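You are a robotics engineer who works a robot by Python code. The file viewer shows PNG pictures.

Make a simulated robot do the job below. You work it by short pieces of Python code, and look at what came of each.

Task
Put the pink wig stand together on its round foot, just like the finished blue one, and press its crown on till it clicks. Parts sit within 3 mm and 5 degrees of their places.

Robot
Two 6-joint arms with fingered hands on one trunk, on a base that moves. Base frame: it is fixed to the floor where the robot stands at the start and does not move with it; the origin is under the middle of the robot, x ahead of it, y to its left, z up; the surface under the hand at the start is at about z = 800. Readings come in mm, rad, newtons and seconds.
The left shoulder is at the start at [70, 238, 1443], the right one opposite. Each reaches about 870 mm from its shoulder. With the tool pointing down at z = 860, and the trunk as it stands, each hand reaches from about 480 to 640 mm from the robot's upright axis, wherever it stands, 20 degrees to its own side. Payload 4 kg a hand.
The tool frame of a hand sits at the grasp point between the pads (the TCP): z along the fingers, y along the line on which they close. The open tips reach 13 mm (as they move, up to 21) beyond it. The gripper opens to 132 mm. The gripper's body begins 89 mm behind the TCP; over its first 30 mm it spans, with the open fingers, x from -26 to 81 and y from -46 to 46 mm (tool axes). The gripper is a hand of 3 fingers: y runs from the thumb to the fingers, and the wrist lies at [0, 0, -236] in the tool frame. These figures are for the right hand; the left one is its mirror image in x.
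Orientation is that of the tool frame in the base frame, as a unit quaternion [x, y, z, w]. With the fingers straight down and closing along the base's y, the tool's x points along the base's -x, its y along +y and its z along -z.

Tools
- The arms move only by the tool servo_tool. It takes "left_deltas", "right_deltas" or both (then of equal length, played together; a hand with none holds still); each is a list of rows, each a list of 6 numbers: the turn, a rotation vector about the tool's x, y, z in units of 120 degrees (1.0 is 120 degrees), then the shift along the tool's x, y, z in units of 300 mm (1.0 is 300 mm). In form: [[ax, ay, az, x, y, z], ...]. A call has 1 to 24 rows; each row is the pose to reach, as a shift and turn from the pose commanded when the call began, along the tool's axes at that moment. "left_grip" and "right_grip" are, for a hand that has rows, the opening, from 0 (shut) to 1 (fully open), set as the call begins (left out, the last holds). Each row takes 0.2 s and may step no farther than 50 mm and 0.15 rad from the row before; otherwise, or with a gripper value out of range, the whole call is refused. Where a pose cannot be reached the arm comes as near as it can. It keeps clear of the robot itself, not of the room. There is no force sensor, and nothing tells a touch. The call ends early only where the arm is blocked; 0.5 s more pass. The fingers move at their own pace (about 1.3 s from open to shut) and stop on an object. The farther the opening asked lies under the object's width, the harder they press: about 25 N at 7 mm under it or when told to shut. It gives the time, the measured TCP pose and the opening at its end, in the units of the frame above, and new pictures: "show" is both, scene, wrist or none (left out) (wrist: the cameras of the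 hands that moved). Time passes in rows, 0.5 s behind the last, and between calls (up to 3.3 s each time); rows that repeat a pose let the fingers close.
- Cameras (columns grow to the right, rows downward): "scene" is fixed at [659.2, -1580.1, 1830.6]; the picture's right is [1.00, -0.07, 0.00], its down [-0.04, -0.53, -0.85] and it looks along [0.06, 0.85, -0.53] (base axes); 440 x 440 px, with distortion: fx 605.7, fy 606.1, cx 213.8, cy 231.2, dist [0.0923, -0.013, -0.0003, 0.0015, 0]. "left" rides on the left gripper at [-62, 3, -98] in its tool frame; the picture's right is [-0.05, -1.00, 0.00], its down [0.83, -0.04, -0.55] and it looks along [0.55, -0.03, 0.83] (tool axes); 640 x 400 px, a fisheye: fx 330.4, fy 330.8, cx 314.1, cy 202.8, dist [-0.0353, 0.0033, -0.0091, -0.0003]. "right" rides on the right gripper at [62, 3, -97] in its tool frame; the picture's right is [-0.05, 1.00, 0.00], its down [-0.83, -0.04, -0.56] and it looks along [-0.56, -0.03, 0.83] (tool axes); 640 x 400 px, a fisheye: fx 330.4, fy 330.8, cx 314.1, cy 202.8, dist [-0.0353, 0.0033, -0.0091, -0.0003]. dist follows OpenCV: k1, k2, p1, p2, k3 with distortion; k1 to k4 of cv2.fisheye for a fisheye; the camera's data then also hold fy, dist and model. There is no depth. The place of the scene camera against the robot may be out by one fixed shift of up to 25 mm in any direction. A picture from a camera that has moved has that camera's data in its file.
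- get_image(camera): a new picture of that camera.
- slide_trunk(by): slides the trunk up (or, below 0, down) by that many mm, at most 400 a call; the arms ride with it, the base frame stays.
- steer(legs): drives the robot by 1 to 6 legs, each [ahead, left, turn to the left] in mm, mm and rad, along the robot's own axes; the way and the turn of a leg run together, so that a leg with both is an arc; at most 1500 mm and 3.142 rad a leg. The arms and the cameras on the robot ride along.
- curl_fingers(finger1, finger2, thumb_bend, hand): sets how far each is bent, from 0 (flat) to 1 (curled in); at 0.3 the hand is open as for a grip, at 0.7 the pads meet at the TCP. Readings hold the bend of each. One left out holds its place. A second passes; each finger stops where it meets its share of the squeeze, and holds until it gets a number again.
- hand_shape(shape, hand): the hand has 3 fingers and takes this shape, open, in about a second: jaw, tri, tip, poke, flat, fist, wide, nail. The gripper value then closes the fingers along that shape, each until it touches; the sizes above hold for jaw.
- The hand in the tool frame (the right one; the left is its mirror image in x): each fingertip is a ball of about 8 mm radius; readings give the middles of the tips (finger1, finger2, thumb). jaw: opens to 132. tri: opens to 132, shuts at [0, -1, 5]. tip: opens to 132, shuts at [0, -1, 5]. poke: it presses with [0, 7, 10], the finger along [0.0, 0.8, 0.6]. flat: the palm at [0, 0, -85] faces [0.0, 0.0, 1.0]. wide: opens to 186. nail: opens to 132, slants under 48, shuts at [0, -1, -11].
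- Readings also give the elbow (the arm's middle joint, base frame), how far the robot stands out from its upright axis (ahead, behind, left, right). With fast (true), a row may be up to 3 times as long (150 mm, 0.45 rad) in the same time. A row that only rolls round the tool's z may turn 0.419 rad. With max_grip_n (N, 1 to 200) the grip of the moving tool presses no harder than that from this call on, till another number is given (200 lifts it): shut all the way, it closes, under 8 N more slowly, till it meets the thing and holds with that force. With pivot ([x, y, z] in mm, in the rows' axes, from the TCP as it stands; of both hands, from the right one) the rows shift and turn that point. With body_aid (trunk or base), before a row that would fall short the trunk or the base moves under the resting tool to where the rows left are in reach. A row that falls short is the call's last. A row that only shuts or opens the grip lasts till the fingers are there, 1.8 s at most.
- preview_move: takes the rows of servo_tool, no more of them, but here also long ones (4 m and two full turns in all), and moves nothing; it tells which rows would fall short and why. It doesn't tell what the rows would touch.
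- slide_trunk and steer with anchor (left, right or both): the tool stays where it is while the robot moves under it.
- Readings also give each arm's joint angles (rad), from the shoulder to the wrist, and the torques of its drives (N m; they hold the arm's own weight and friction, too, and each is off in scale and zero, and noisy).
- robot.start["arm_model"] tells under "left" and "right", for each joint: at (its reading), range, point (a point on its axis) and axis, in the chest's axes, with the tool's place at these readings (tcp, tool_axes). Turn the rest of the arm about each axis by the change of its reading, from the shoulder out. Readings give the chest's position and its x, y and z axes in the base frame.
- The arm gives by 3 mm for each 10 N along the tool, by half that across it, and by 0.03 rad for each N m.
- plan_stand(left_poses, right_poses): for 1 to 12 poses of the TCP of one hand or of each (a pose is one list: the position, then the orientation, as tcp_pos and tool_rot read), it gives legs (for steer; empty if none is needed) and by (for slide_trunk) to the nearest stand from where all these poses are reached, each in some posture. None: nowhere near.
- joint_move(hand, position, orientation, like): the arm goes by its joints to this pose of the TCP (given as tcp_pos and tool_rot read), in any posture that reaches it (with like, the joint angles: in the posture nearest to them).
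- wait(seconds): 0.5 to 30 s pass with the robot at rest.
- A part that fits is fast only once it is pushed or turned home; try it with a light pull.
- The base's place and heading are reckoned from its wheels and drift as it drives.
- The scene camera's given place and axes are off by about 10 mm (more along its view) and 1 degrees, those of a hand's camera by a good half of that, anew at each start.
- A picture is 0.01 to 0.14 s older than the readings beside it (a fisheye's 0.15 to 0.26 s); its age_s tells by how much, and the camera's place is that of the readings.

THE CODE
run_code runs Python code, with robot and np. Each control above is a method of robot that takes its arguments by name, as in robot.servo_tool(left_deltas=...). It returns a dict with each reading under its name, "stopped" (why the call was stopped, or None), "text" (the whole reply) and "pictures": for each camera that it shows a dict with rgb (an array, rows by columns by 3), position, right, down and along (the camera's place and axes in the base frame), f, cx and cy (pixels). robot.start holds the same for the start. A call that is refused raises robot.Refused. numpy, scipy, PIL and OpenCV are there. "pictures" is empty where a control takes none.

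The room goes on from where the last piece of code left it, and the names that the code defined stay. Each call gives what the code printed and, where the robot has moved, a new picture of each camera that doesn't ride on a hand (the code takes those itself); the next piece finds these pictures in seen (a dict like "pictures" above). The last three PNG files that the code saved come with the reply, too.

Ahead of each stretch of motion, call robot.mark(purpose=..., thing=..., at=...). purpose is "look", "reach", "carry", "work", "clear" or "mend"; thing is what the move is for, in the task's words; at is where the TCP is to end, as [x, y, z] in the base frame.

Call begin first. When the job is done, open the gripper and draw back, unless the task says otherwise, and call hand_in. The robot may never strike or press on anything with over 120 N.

Request:
begin()

```text
The code runs in /workdir/runs/start0.
t: 0.0
left_tcp_pos: [527.8, 196.2, 1008.1]
left_tool_rot: [0.001, 1.0, 0.0, -0.001]
left_finger_gap: 132.3
left_shape: jaw
left_bend: [0.3, 0.3, 0.3]
left_fingertips: [[-12.2, 74.5, 4.8], [11.3, 74.1, 4.5], [0.1, -75.1, 3.6]]
left_joint angles: [0.396, -0.115, 0.0, 1.546, -0.115, -1.941, 1.574]
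left_joint torques: [13.22, -2.31, -0.81, 5.81, -0.15, 0.06, 0.01]
left_elbow: [219.4, 200.4, 1161.9]
right_tcp_pos: [464.4, -286.5, 1009.5]
right_tool_rot: [0.0, 1.0, 0.0, -0.001]
right_finger_gap: 131.7
right_shape: jaw
right_bend: [0.3, 0.3, 0.3]
right_fingertips: [[12.3, 74.0, 5.0], [-11.7, 73.5, 4.3], [0.6, -75.3, 3.7]]
right_joint angles: [0.202, 0.18, 0.0, 1.81, 0.194, -2.007, -1.524]
right_joint torques: [11.44, 2.01, -0.23, 4.79, -0.17, 0.09, -0.02]
right_elbow: [164.0, -293.0, 1139.3]
trunk travel left (down, up): [-888.0, 52.0]
robot x, y, heading: [-0.9, -1.8, -0.004]
stands out: [615.0, 235.0, 298.0, 373.0]
chest position: [3.1, -1.0, 1442.0]
chest axes: [[1.0, 0.0, -0.0025], [0.0, 1.0, 0.0004], [0.0025, -0.0004, 1.0]]
at 0 s; pictures: scene
```

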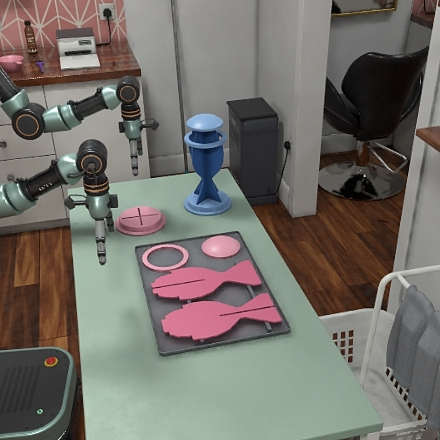

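```python
from PIL import Image
import cv2, os, json
print(robot.start.keys())
print(robot.start['arm_model'])
P={}
for c in ['scene','left','right']:
    r=robot.get_image(camera=c)
    P[c]=r['pictures'][c]
    print(c,{k:v for k,v in P[c].items() if k!='rgb'})
im=Image.fromarray(P['scene']['rgb']).crop((100,100,320,380)).resize((1100,1400),Image.LANCZOS); im.save('s.png')
Image.fromarray(P['left']['rgb']).resize((1280,800),Image.LANCZOS).save('l.png')
Image.fromarray(P['right']['rgb']).resize((1280,800),Image.LANCZOS).save('r.png')
```

```text
dict_keys(['stopped', 'text', 't', 'left_tcp_pos', 'left_tool_rot', 'left_finger_gap', 'left_shape', 'left_bend', 'left_fingertips', 'left_joint angles', 'left_joint torques', 'left_elbow', 'right_tcp_pos', 'right_tool_rot', 'right_finger_gap', 'right_shape', 'right_bend', 'right_fingertips', 'right_joint angles', 'right_joint torques', 'right_elbow', 'trunk travel left (down, up)', 'robot x, y, heading', 'stands out', 'chest position', 'chest axes', 'pictures', 'arm_model'])
{'left': {'at': [0.39567, -0.11572, 0.0, 1.54601, -0.11467, -1.94028, 1.57376], 'range': [[-1.15192, 2.96706], [-0.40143, 2.56563], [0.0, 0.0], [0.03491, 2.51327], [-2.86234, 2.86234], [-2.00713, 2.00713], [-3.00197, 3.00197]], 'point': [[66.4, 168.4, 0.5], [66.4, 238.2, 0.5], [103.4, 227.0, -87.5], [217.4, 201.1, -281.4], [322.2, 197.3, -272.2], [522.0, 196.7, -194.0], [522.2, 196.7, -249.0]], 'axis': [[0.0, -1.0, 0.0004], [0.9218, 0.0001, 0.3876], [0.0, 0.0, 0.0], [-0.0448, -0.9933, 0.1068], [-0.9311, 0.0027, -0.3648], [-0.0031, -1.0, 0.0003], [-0.0039, 0.0003, 1.0]], 'slides': [False, False, False, False, False, False, False], 'tcp': [522.9, 196.7, -430.3], 'tool_axes': [[-1.0, 0.0001, -0.0039], [0.0001, 1.0, -0.0003], [0.0039, -0.0003, -1.0]]}, 'right':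 {'at': [0.20281, 0.1789, 0.0, 1.81008, 0.19373, -2.0073, -1.5242], 'range': [[-1.15192, 2.96706], [-0.40143, 2.56563], [0.0, 0.0], [0.03491, 2.51327], [-2.86234, 2.86234], [-2.00713, 2.00713], [-3.00197, 3.00197]], 'point': [[66.4, -167.4, 0.7], [66.4, -237.2, 0.7], [85.7, -254.3, -91.9], [160.0, -294.3, -302.0], [264.0, -295.2, -285.5], [457.8, -286.2, -194.1], [458.0, -286.2, -249.1]], 'axis': [[0.0, -1.0, 0.0004], [-0.979, -0.0001, -0.2038], [0.0, 0.0, 0.0], [-0.0363, -0.984, 0.1746], [0.9036, 0.0423, 0.4263], [0.0466, -0.9989, 0.0005], [0.004, -0.0003, -1.0]], 'slides': [False, False, False, False, False, False, False], 'tcp': [458.8, -286.2, -430.4], 'tool_axes': [[-1.0, 0.0, -0.004], [0.0, 1.0, -0.0003], [0.004, -0.0003, -1.0]]}}
scene {'position': array([  659.2, -1580.1,  1830.6]), 'right': array([ 0.9973, -0.0738,  0.    ]), 'down': array([-0.0388, -0.525 , -0.8502]), 'along': array([ 0.0627,  0.8479, -0.5264]), 'f': 605.7, 'cx': 213.8, 'cy': 231.2, 'fy': 606.1, 'dist': array([ 0.0923, -0.013 , -0.0003,  0.0015,  0.    ]), 'model': 'radial', 'age_s': 0.035}
left {'position': array([ 591.7,  198.4, 1107. ]), 'right': array([ 5.250e-02, -9.987e-01,  2.000e-04]), 'down': array([-0.83  , -0.0436,  0.5559]), 'along': array([-0.5552, -0.0294, -0.8313]), 'f': 330.4, 'cx': 314.1, 'cy': 202.8, 'fy': 330.8, 'dist': array([-0.0353,  0.0033, -0.0091, -0.0003]), 'model': 'fisheye', 'age_s': 0.244}
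right {'position': array([ 402. , -283. , 1106.5]), 'right': array([ 5.130e-02,  9.987e-01, -4.000e-04]), 'down': array([ 0.8304, -0.0425,  0.5556]), 'along': array([ 0.5547, -0.0288, -0.8315]), 'f': 330.4, 'cx': 314.1, 'cy': 202.8, 'fy': 330.8, 'dist': array([-0.0353,  0.0033, -0.0091, -0.0003]), 'model': 'fisheye', 'age_s': 0.193}
at 0 s; pictures: s.png, l.png, r.png
```

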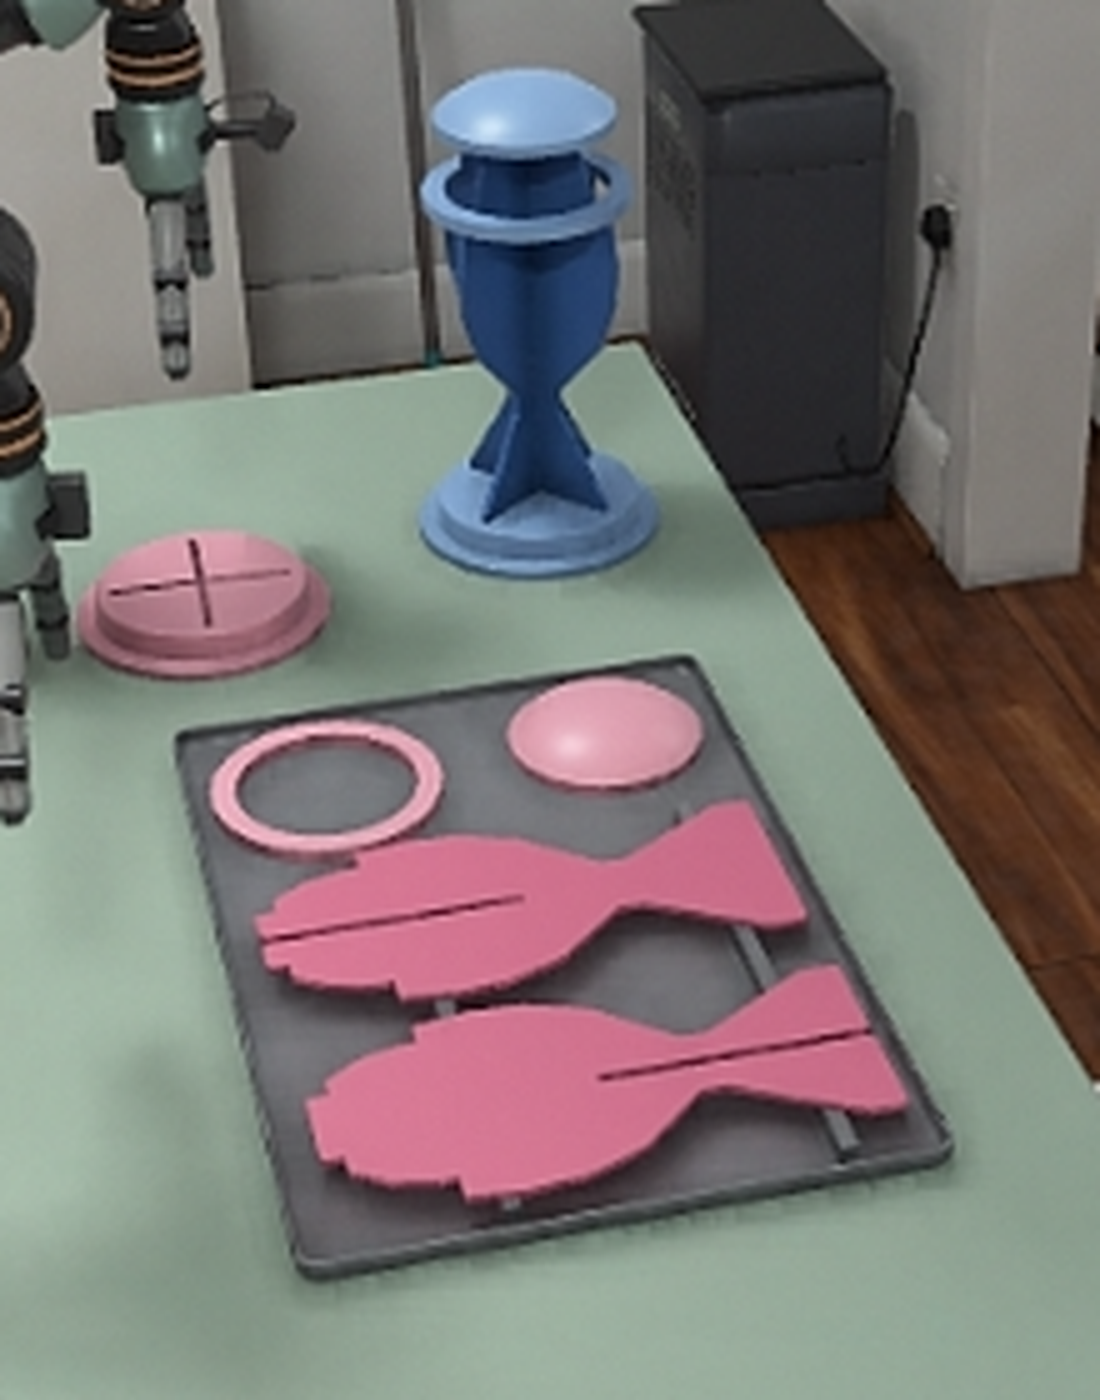

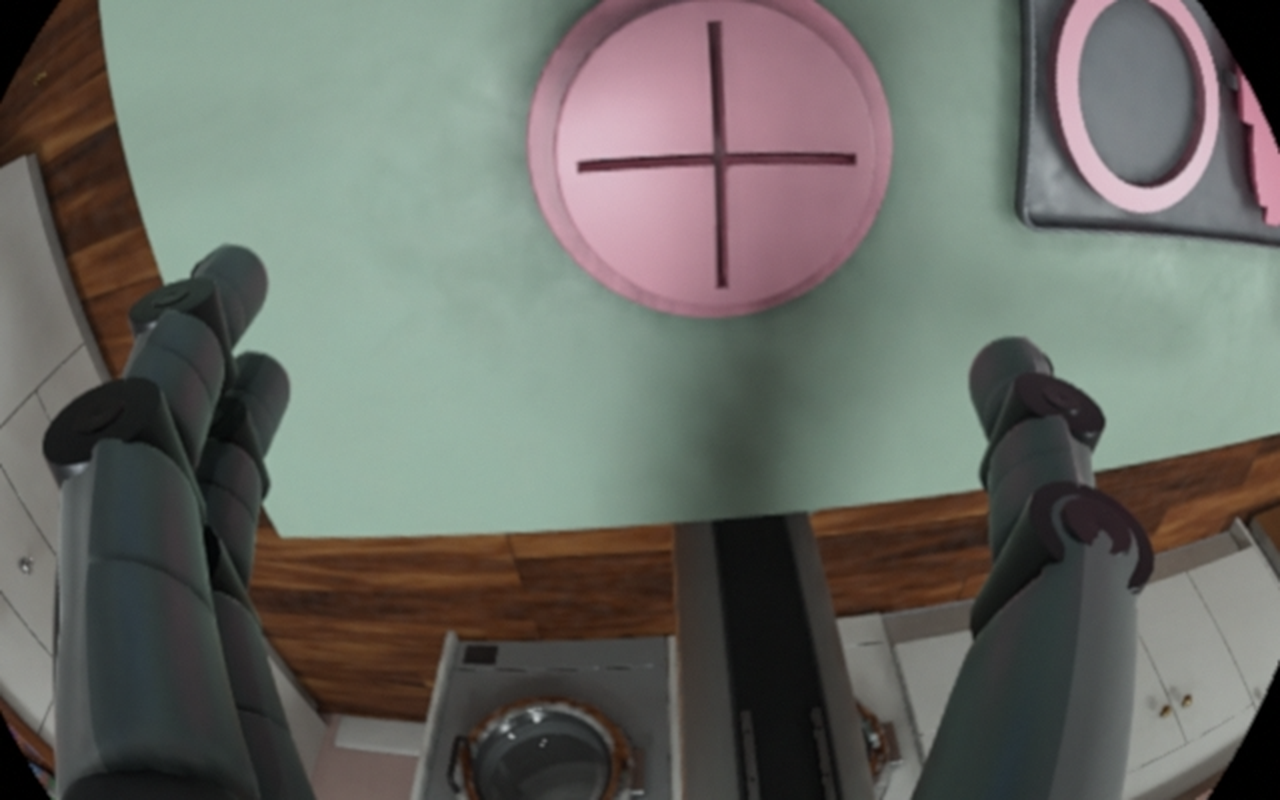

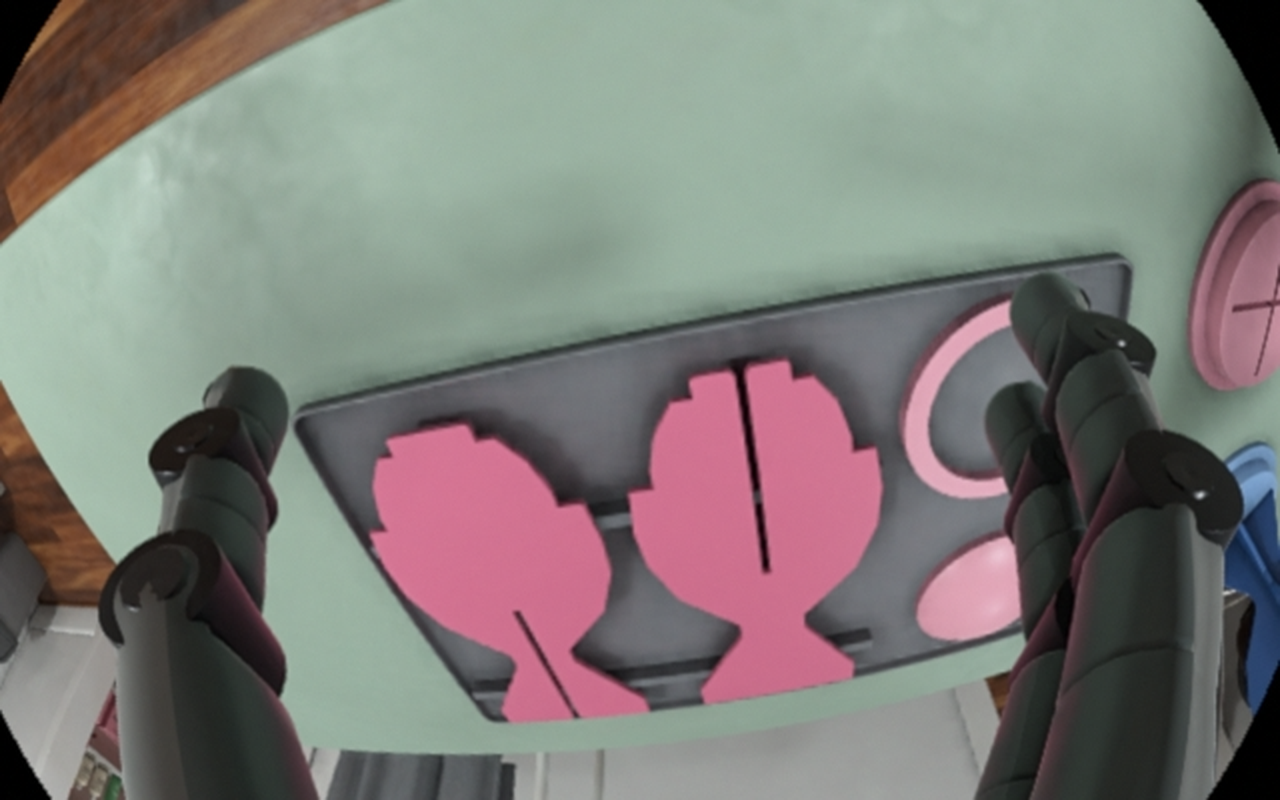

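```python
from scipy.spatial.transform import Rotation as Rot
from scipy.optimize import least_squares
import pickle
np.set_printoptions(precision=2,suppress=True,linewidth=160)
def camR(p): 
    M=np.array([p['right'],p['down'],p['along']],float)
    u,s,vt=np.linalg.svd(M); return u@vt
def proj(p,X):
    X=np.atleast_2d(np.array(X,float)); c=(X-p['position'])@camR(p).T
    d=p['dist']
    if p['model']=='fisheye':
        r=np.hypot(c[:,0],c[:,1])+1e-12; th=np.arctan2(r,c[:,2])
        td=th*(1+d[0]*th**2+d[1]*th**4+d[2]*th**6+d[3]*th**8)
        x=c[:,0]/r*td; y=c[:,1]/r*td
    else:
        a=c[:,0]/c[:,2]; b=c[:,1]/c[:,2]; r2=a*a+b*b
        k=1+d[0]*r2+d[1]*r2**2+d[4]*r2**3
        x=a*k+2*d[2]*a*b+d[3]*(r2+2*a*a); y=b*k+d[2]*(r2+2*b*b)+2*d[3]*a*b
    return np.stack([p['f']*x+p['cx'],p['fy']*y+p['cy']],1)
def rays(p,uv):
    uv=np.atleast_2d(np.array(uv,float)); x=(uv[:,0]-p['cx'])/p['f']; y=(uv[:,1]-p['cy'])/p['fy']; d=p['dist']
    if p['model']=='fisheye':
        td=np.hypot(x,y)+1e-12; th=td.copy()
        for i in range(20):
            f=th*(1+d[0]*th**2+d[1]*th**4+d[2]*th**6+d[3]*th**8)-td
            g=1+3*d[0]*th**2+5*d[1]*th**4+7*d[2]*th**6+9*d[3]*th**8
            th-=f/g
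        c=np.stack([np.sin(th)*x/td,np.sin(th)*y/td,np.cos(th)],1)
    else:
        n=cv2.undistortPoints(uv.reshape(-1,1,2),np.array([[p['f'],0,p['cx']],[0,p['fy'],p['cy']],[0,0,1]]),np.array(d)).reshape(-1,2)
        c=np.c_[n,np.ones(len(n))]; c/=np.linalg.norm(c,axis=1)[:,None]
    return c@camR(p)
def onz(p,uv,z):
    r=rays(p,uv); t=(z-p['position'][2])/r[:,2]; return p['position']+r*t[:,None]
def tri(obs):
    A=np.zeros((3,3)); b=np.zeros(3)
    for p,uv in obs:
        r=rays(p,uv)[0]; M=np.eye(3)-np.outer(r,r); A+=M; b+=M@p['position']
    X=np.linalg.solve(A,b); return X,[ (proj(p,X)[0]-uv) for p,uv in obs]
def planeview(p,o,ex,ey,ur,vr,s=2.0,grid=50):
    # image columns along ex, rows along ey
    us=np.arange(ur[0],ur[1],1/s); vs=np.arange(vr[0],vr[1],1/s)
    U,V=np.meshgrid(us,vs)
    X=np.array(o,float)+U.reshape(-1,1)*np.array(ex,float)+V.reshape(-1,1)*np.array(ey,float)
    uv=proj(p,X).astype(np.float32)
    im=cv2.remap(p['rgb'],uv[:,0].reshape(U.shape),uv[:,1].reshape(U.shape),cv2.INTER_CUBIC)
    if grid:
        im=im.copy()
        for g in np.arange(np.ceil(ur[0]/grid)*grid,ur[1],grid):
            c=int((g-ur[0])*s); im[::4,c]=(255,255,0); cv2.putText(im,str(int(g)),(c+2,12),0,0.45,(255,255,0),1)
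        for g in np.arange(np.ceil(vr[0]/grid)*grid,vr[1],grid):
            c=int((g-vr[0])*s); im[c,::4]=(255,255,0); cv2.putText(im,str(int(g)),(2,c-2),0,0.45,(255,255,0),1)
    return im
def top(p,z,xr,yr,s=2.0,grid=50):
    # columns = x, rows = -y
    return planeview(p,[0,0,z],[1,0,0],[0,-1,0],xr,(-yr[1],-yr[0]),s,grid)
def save(n,im): Image.fromarray(np.ascontiguousarray(im)).save(n)
def crop(p,box,k=6,grid=10):
    x0,y0,x1,y1=box
    im=cv2.resize(p['rgb'][y0:y1,x0:x1],None,fx=k,fy=k,interpolation=cv2.INTER_CUBIC).copy()
    if grid:
        for g in range(int(np.ceil(x0/grid)*grid),x1,grid):
            c=int((g-x0+.5)*k); im[:8,c]=(255,255,0); im[::12,c]=(255,255,0); cv2.putText(im,str(g),(c+2,18),0,0.4,(255,255,0),1)
        for g in range(int(np.ceil(y0/grid)*grid),y1,grid):
            c=int((g-y0+.5)*k); im[c,:8]=(255,255,0); im[c,::12]=(255,255,0); cv2.putText(im,str(g),(8,c-2),0,0.4,(255,255,0),1)
    return im
P0=dict(P)
save('a.png',top(P['scene'],815,(350,950),(-500,400),1.5))
save('b.png',top(P['right'],815,(350,950),(-500,400),1.5))
save('c.png',top(P['left'],815,(350,950),(-500,400),1.5))
```

```text
at 0 s; pictures: a.png, b.png, c.png
```

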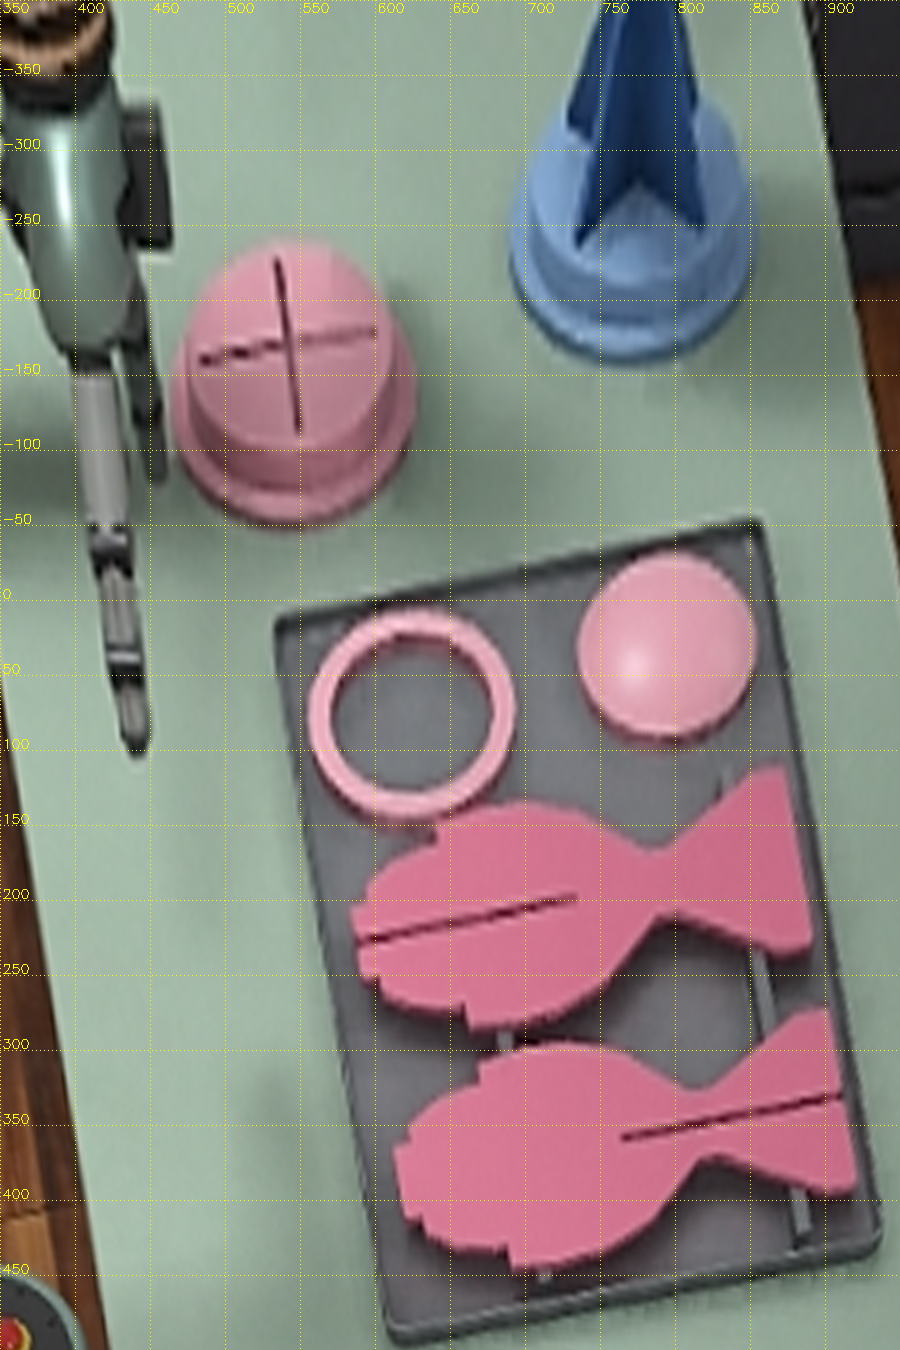

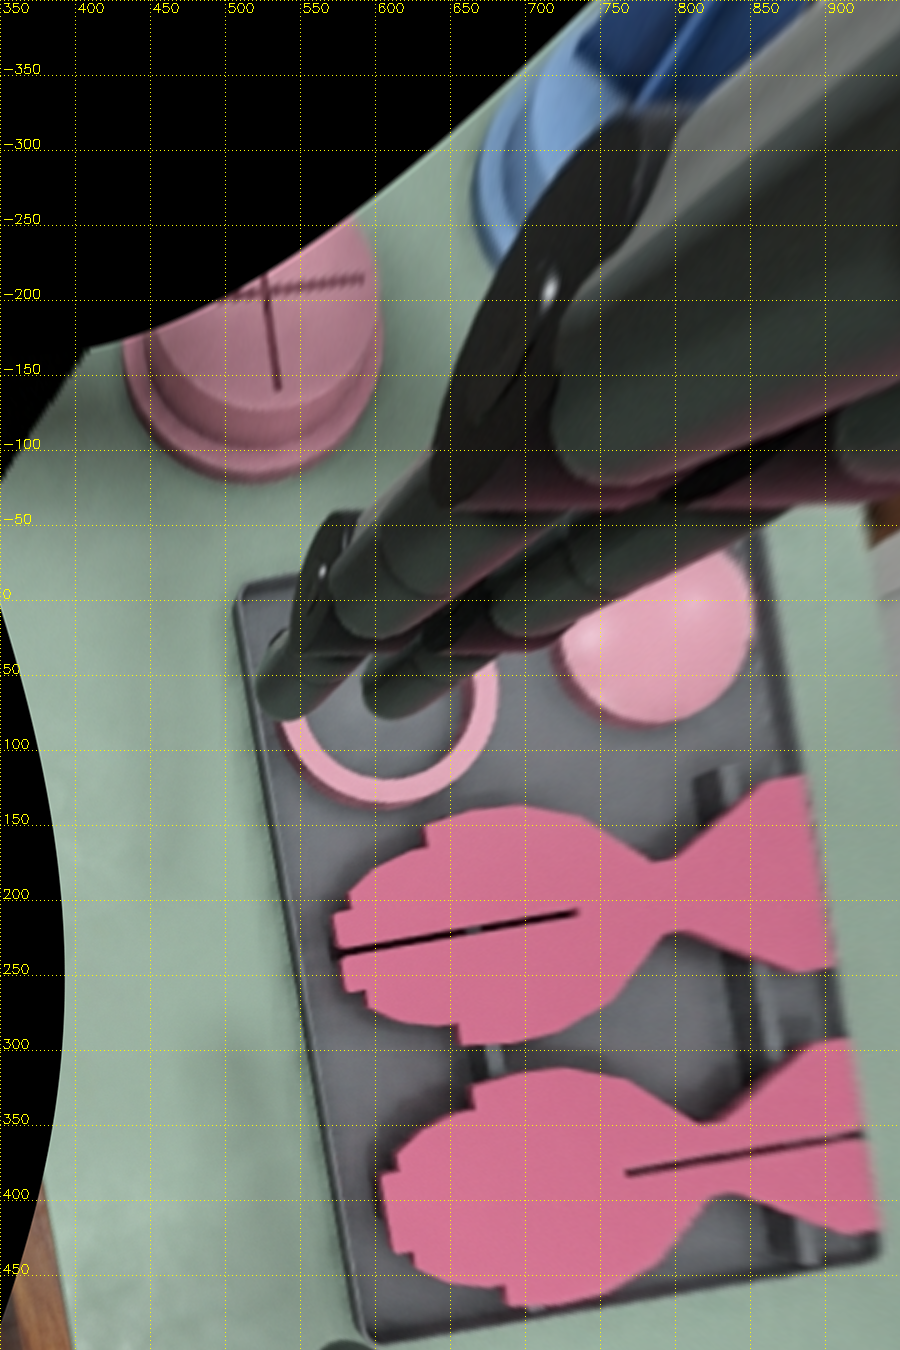

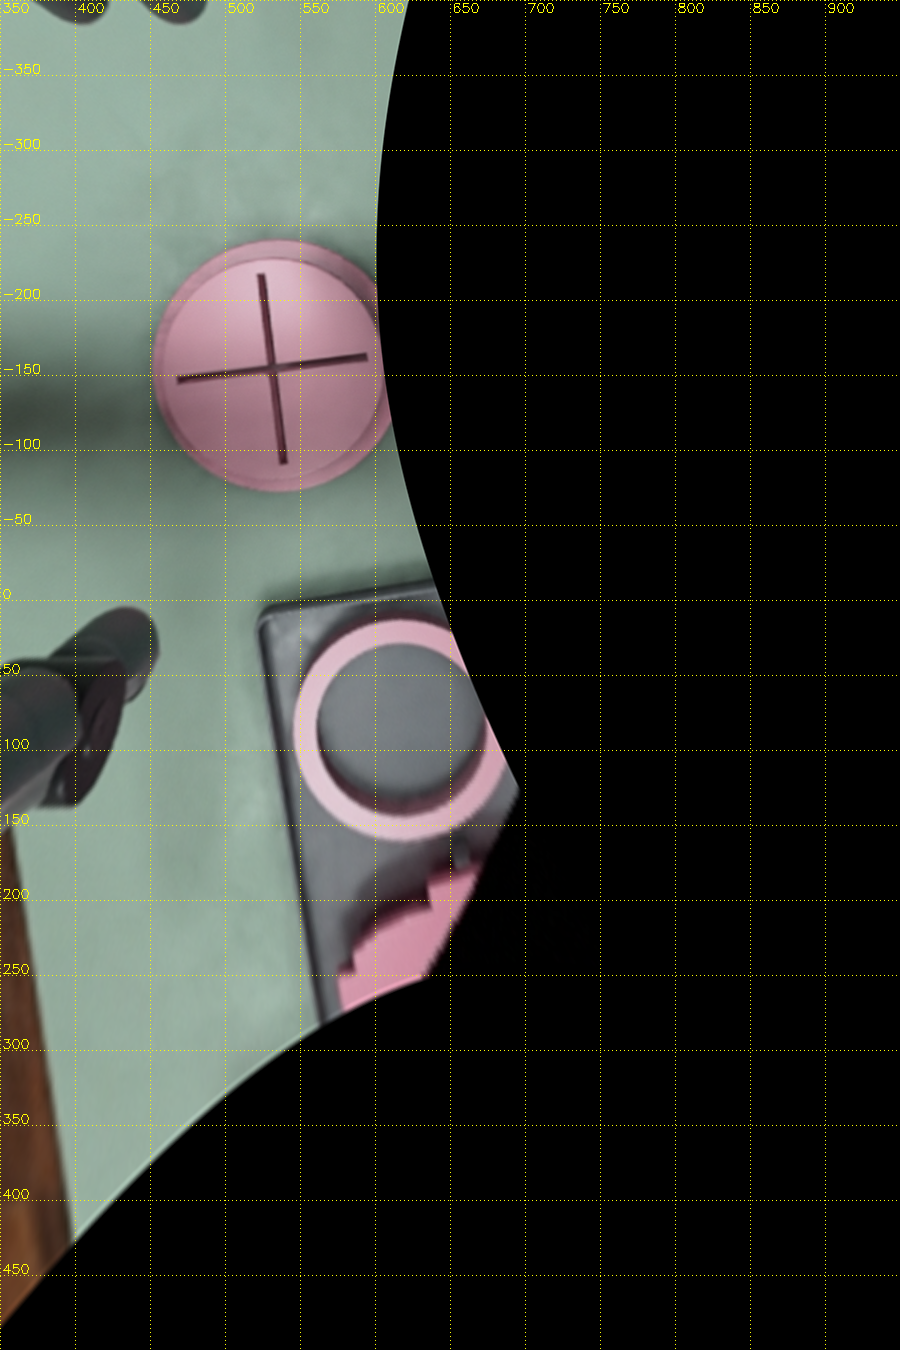

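```python
def pic(c,n=1):
    ps=[robot.get_image(camera=c) for i in range(n)]
    p=dict(ps[-1]['pictures'][c]); 
    p['rgb']=np.clip(np.mean([q['pictures'][c]['rgb'].astype(float) for q in ps],0)+.5,0,255).astype(np.uint8)
    p['read']={k:v for k,v in ps[-1].items() if k not in('pictures','text')}
    return p
a=robot.get_image(camera='scene'); b=robot.get_image(camera='scene')
print(a.keys(), np.abs(a['pictures']['scene']['rgb'].astype(int)-b['pictures']['scene']['rgb']).mean())
print(a['text'])
S0=pic('scene',6)
save('a.png',crop(S0,(170,105,245,222),11))
save('b.png',crop(S0,(110,195,295,360),7))
save('c.png',crop(P0['right'],(140,120,580,370),3,20))
```

```text
dict_keys(['stopped', 'text', 'taken', 'pictures']) 0.7988636363636363
taken
at 0 s; pictures: a.png, b.png, c.png
```

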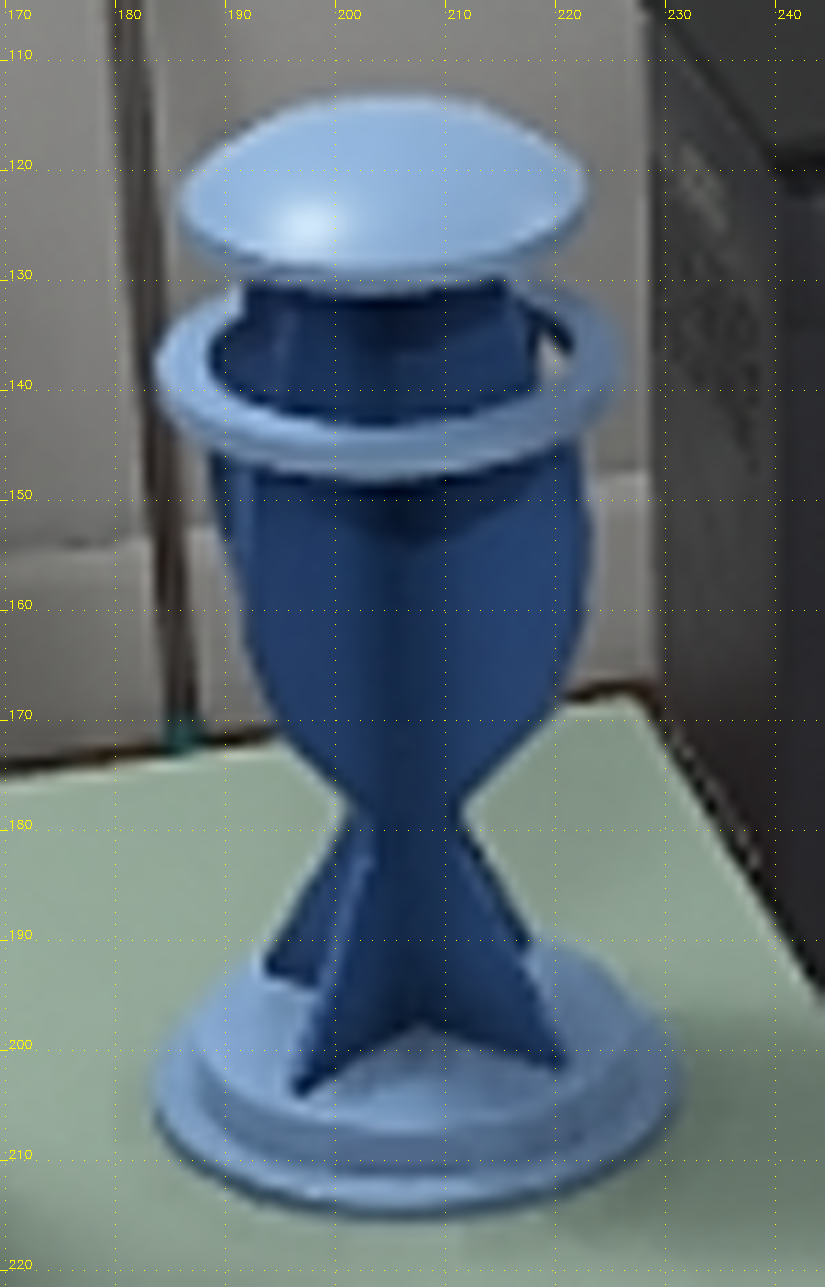

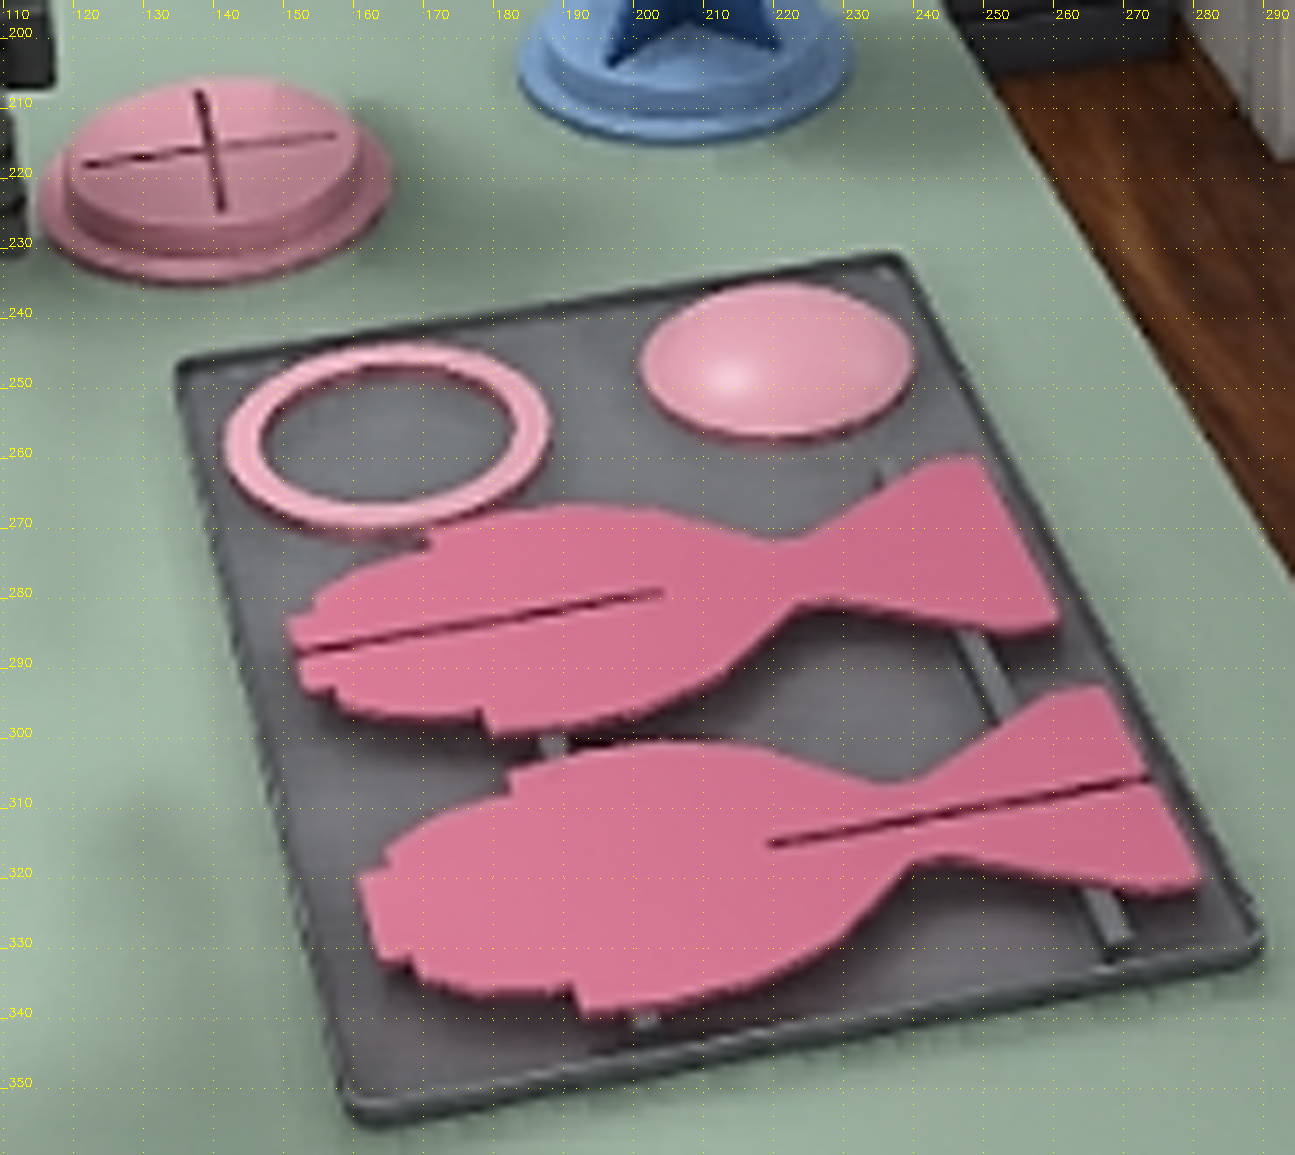

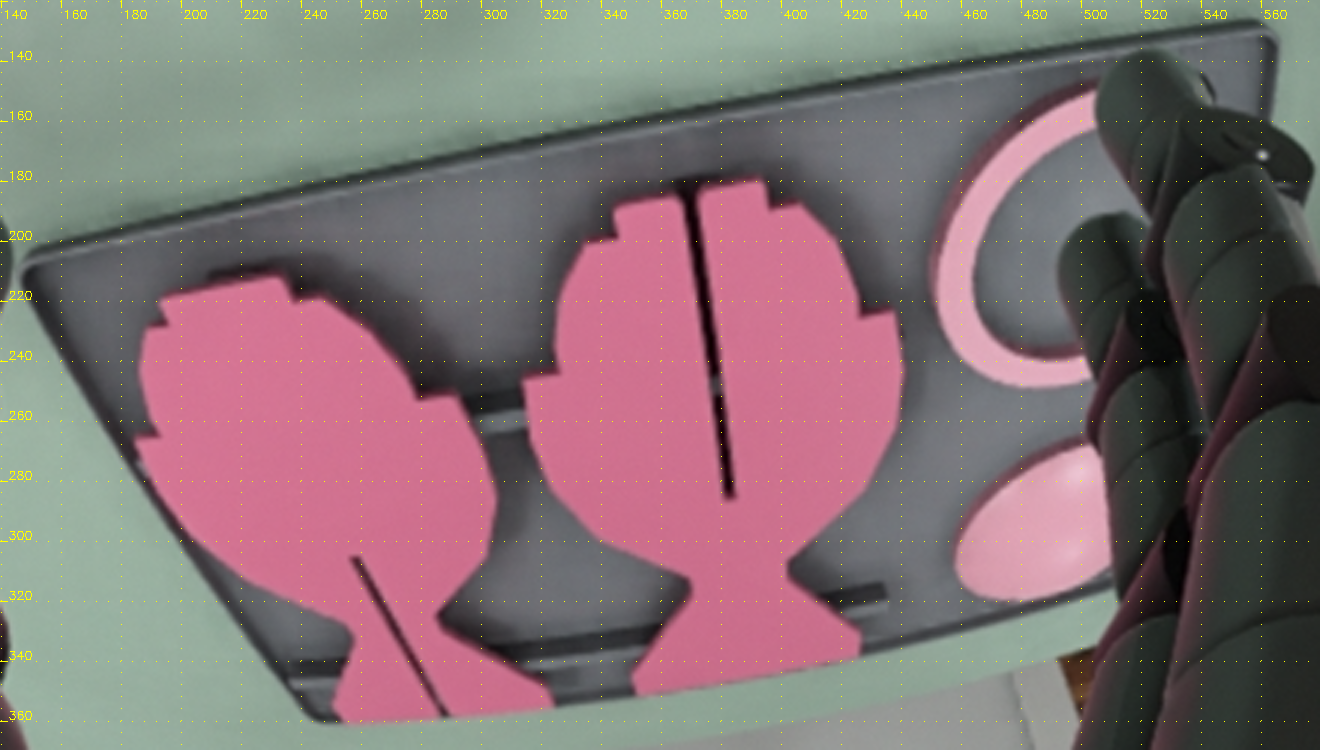

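```python
sb=lambda X,Y:(110+X/7-.5,195+Y/7-.5)
rc=lambda X,Y:(140+X/3-.5,120+Y/3-.5)
h2=lambda X,Y:(X/2-.5,Y/2-.5)
F={
'A_end':dict(s=sb(663,593),r=rc(729,498)),
'A_mouth':dict(s=sb(297,655),r=rc(689,190)),
'A_sh-':dict(s=sb(491,733),r=rc(523,380)),
'A_sh+':dict(s=sb(425,535),r=rc(893,310),l=h2(1237,65)),
'A_tab-':dict(s=sb(305,692),r=rc(614,208)),
'A_tab+':dict(s=sb(288,620),r=rc(763,179),l=h2(1266,222)),
'A_bot+':dict(s=sb(978,457),r=rc(860,657)),
'A_bot-':dict(s=sb(1060,622),r=rc(638,695)),
'B_end':dict(s=sb(768,845),r=rc(355,557)),
'B_mouth':dict(s=sb(1150,777),r=rc(447,716)),
'B_tab-':dict(s=sb(380,960),r=rc(159,298)),
'B_tab+':dict(s=sb(359,878),r=rc(285,274)),
'B_sh+':dict(s=sb(508,773),r=rc(457,392)),
'B_sh-':dict(s=sb(583,1012),r=rc(134,438)),
'B_bot+':dict(s=sb(1103,687),r=rc(554,708)),
'B_bot-':dict(s=sb(1203,880),r=rc(343,722)),
'F_c':dict(s=sb(209,146),l=h2(719,159),r=h2(1275,305)),
'F_-y':dict(s=sb(222,212),l=h2(856,159),r=h2(1232,309)),
'F_+y':dict(s=sb(199,90),l=h2(578,167)),
'F_-x':dict(s=sb(83,165),l=h2(722,288)),
'F_+x':dict(s=sb(337,134),l=h2(714,21),r=h2(1256,376)),
'T0':dict(s=sb(180,365),l=h2(1025,222),r=h2(1126,259)),
'T1':dict(s=sb(352,1108),r=h2(299,417)),
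}
C={'s':S0,'l':P0['left'],'r':P0['right']}
def adj(p,x):
    q=dict(p); R=Rot.from_rotvec(x[3:6]).as_matrix(); q['position']=p['position']+x[:3]
    for k in('right','down','along'): q[k]=R@p[k]
    return q
names=list(F)
X0=np.array([tri([(C[c],np.array(uv)) for c,uv in F[n].items()])[0] for n in names])
def res(x):
    cs={c:adj(C[c],x[6*i:6*i+6]) for i,c in enumerate('slr')}
    X=x[18:].reshape(-1,3); r=[]
    for n,Xi in zip(names,X):
        for c,uv in F[n].items(): r+=list((proj(cs[c],Xi)[0]-uv)/0.5)
    r+=list(x[:3]/15)+list(x[3:6]/0.012)+list(x[6:9]/3.5)+list(x[9:12]/.007)+list(x[12:15]/3.5)+list(x[15:18]/.007)
    z=X[:16,2]; r+=list((z-z.mean())/0.3); z=X[16:21,2]; r+=list((z-z.mean())/0.3)
    return np.array(r)
so=least_squares(res,np.r_[np.zeros(18),X0.ravel()],loss='soft_l1')
print(so.cost,so.x[:18].reshape(3,6)*[1,1,1,57.3,57.3,57.3])
XF=dict(zip(names,so.x[18:].reshape(-1,3)))
for n in names: print(n,XF[n])
Sadj=so.x[:6].copy()
Sc=adj(S0,Sadj); Lc=adj(C['l'],so.x[6:12]); Rc=adj(C['r'],so.x[12:18])
zA=XF['A_end'][2]
save('a.png',top(Rc,zA,(500,950),(-500,-100),3,25))
save('b.png',top(Sc,zA,(500,950),(-500,100),2,25))
```

```text
72.49634894636013 [[ 10.36 -16.21   6.42   0.4    1.58   0.09]
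 [-14.36  -1.33   1.04   0.26   0.04  -0.28]
 [  5.4    2.17  -1.42  -0.28   0.31  -0.28]]
A_end [ 713.96 -214.56  832.89]
A_mouth [ 566.93 -238.36  832.86]
A_sh- [ 643.29 -295.92  832.87]
A_sh+ [ 620.82 -159.67  832.5 ]
A_tab- [ 572.21 -262.6   832.9 ]
A_tab+ [ 563.31 -214.56  833.11]
A_bot+ [ 852.23 -129.97  832.9 ]
A_bot- [ 870.18 -248.18  832.88]
B_end [ 744.1  -375.5   832.94]
B_mouth [ 888.99 -351.2   832.88]
B_tab- [ 600.63 -424.64  832.93]
B_tab+ [ 592.59 -374.85  832.82]
B_sh+ [ 648.29 -320.54  832.82]
B_sh- [ 671.23 -457.87  832.83]
B_bot+ [ 880.54 -292.77  832.89]
B_bot- [ 898.79 -411.52  832.89]
F_c [521.51 158.8  839.4 ]
F_-y [528.36  99.55 839.18]
F_+y [514.69 216.34 839.28]
F_-x [462.83 151.48 839.25]
F_+x [579.89 165.28 839.3 ]
T0 [509.3   -6.9  822.14]
T1 [ 591.83 -484.19  820.62]
at 0 s; pictures: a.png, b.png
```

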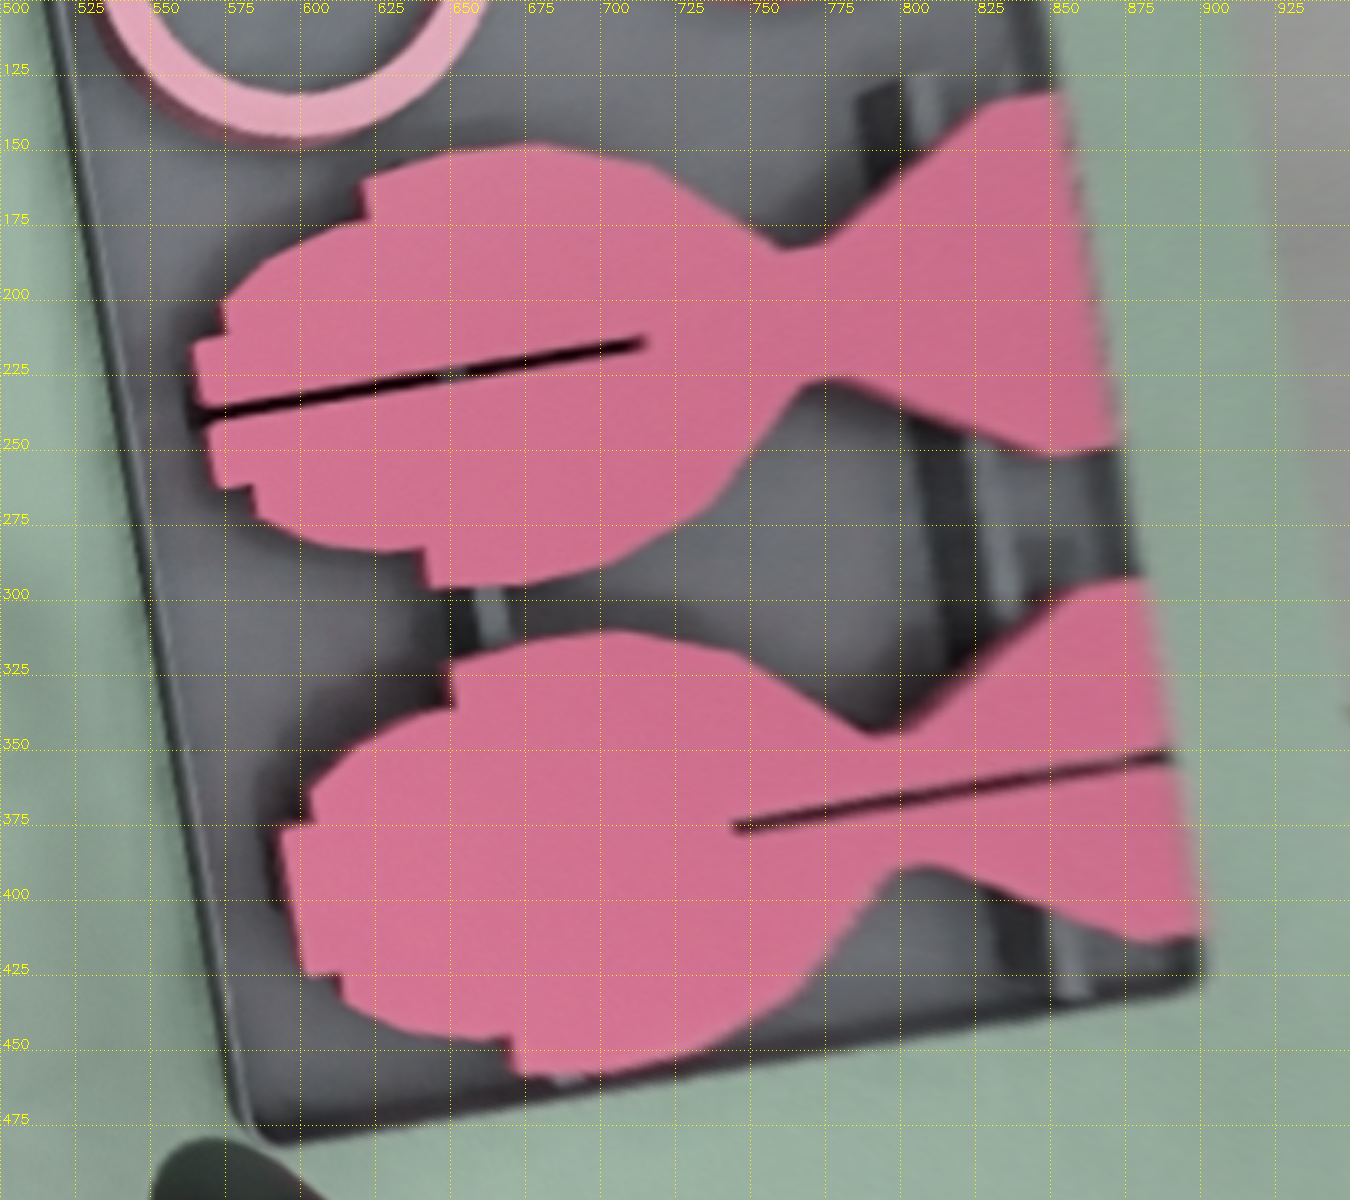

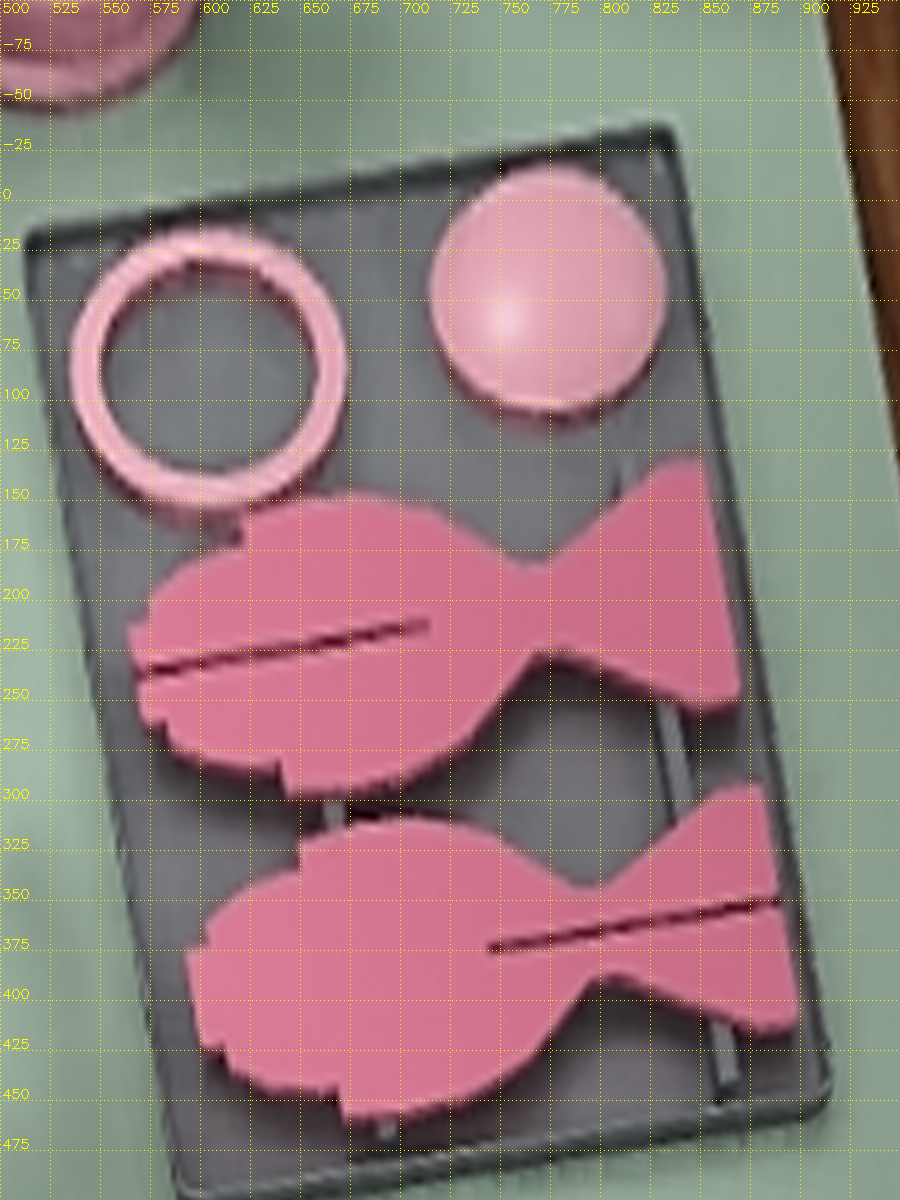

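```python
def pose(r,h): return np.array(r[h+'_tcp_pos'],float), Rot.from_quat(r[h+'_tool_rot']).as_matrix()
def sphere_outline(p,c,rad,n=60):
    v=c-p['position']; d=np.linalg.norm(v); v/=d
    a=np.cross(v,[0.3,0.5,0.8]); a/=np.linalg.norm(a); b=np.cross(v,a)
    t=np.linspace(0,2*np.pi,n); rr=rad*np.sqrt(1-(rad/d)**2)
    return proj(p,c-v*rad*rad/d+rr*(np.outer(np.cos(t),a)+np.outer(np.sin(t),b)))
def overlay(p,box,k,pts,col=(255,0,0),im=None,grid=10,rad=1):
    if im is None: im=crop(p,box,k,grid)
    for u,v in pts:
        if np.isfinite(u) and abs(u)<5000 and abs(v)<5000: cv2.circle(im,(int(round((u-box[0]+.5)*k-.5)),int(round((v-box[1]+.5)*k-.5))),rad,col,-1)
    return im
for h in('left','right'):
    p=pic(h,4); P0[h]=p
    t,R=pose(robot.start,h)
    print(h,R.T@(p['position']-t),(camR(p)@R))
    pts=np.vstack([sphere_outline(p,t+R@np.array(f),8) for f in robot.start[h+'_fingertips']])
    q=dict(p); q['rgb']=(255*(p['rgb']/255.)**0.6).astype(np.uint8)
    im=np.hstack([overlay(q,(50,110,170,260),5,pts),overlay(q,(460,110,580,260),5,pts)])
    save(h+'.png',im)
r=res(so.x); i=0
for n in names:
    s=''
    for c in F[n]: s+=f' {c} {r[i]*.5:.1f},{r[i+1]*.5:.1f}'; i+=2
    print(n,s)
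```

```text
left [-63.7    2.33 -99.03] [[-0.05 -1.   -0.  ]
 [ 0.83 -0.05 -0.55]
 [ 0.55 -0.03  0.83]]
right [ 62.59   3.5  -96.88] [[-0.05  1.    0.  ]
 [-0.83 -0.04 -0.56]
 [-0.56 -0.03  0.83]]
A_end  s -0.1,0.4 r 0.1,0.1
A_mouth  s -0.4,0.1 r 0.0,0.1
A_sh-  s 0.0,-0.1 r -0.0,-0.0
A_sh+  s 0.6,-0.3 r 0.4,0.4 l 0.9,22.8
A_tab-  s 0.3,0.0 r -0.0,-0.1
A_tab+  s -0.3,0.0 r -0.3,-0.2 l -1.6,-3.3
A_bot+  s 0.2,-0.2 r -0.1,-0.2
A_bot-  s 0.1,-0.3 r -0.1,-0.2
B_end  s 0.2,0.3 r 0.1,-0.2
B_mouth  s -0.1,0.4 r 0.1,0.2
B_tab-  s 0.1,0.4 r 0.1,-0.0
B_tab+  s -0.1,-0.5 r -0.1,0.1
B_sh+  s -0.3,-0.2 r -0.0,0.1
B_sh-  s -0.2,-0.1 r -0.0,0.1
B_bot+  s 0.1,-0.0 r -0.0,-0.1
B_bot-  s -0.1,0.3 r 0.1,0.1
F_c  s 0.2,0.2 l -0.1,-0.0 r -0.6,-0.2
F_-y  s -0.2,-0.1 l 0.1,0.0 r 0.3,0.2
F_+y  s 0.1,-0.1 l 0.0,0.0
F_-x  s 0.2,-0.3 l 0.0,0.1
F_+x  s -0.4,-0.0 l -0.0,-0.1 r -0.2,-0.0
T0  s -0.9,0.7 l -0.0,-0.0 r 0.1,0.2
T1  s 0.8,-0.3 r -0.1,-0.2
at 0 s; pictures: left.png, right.png
```

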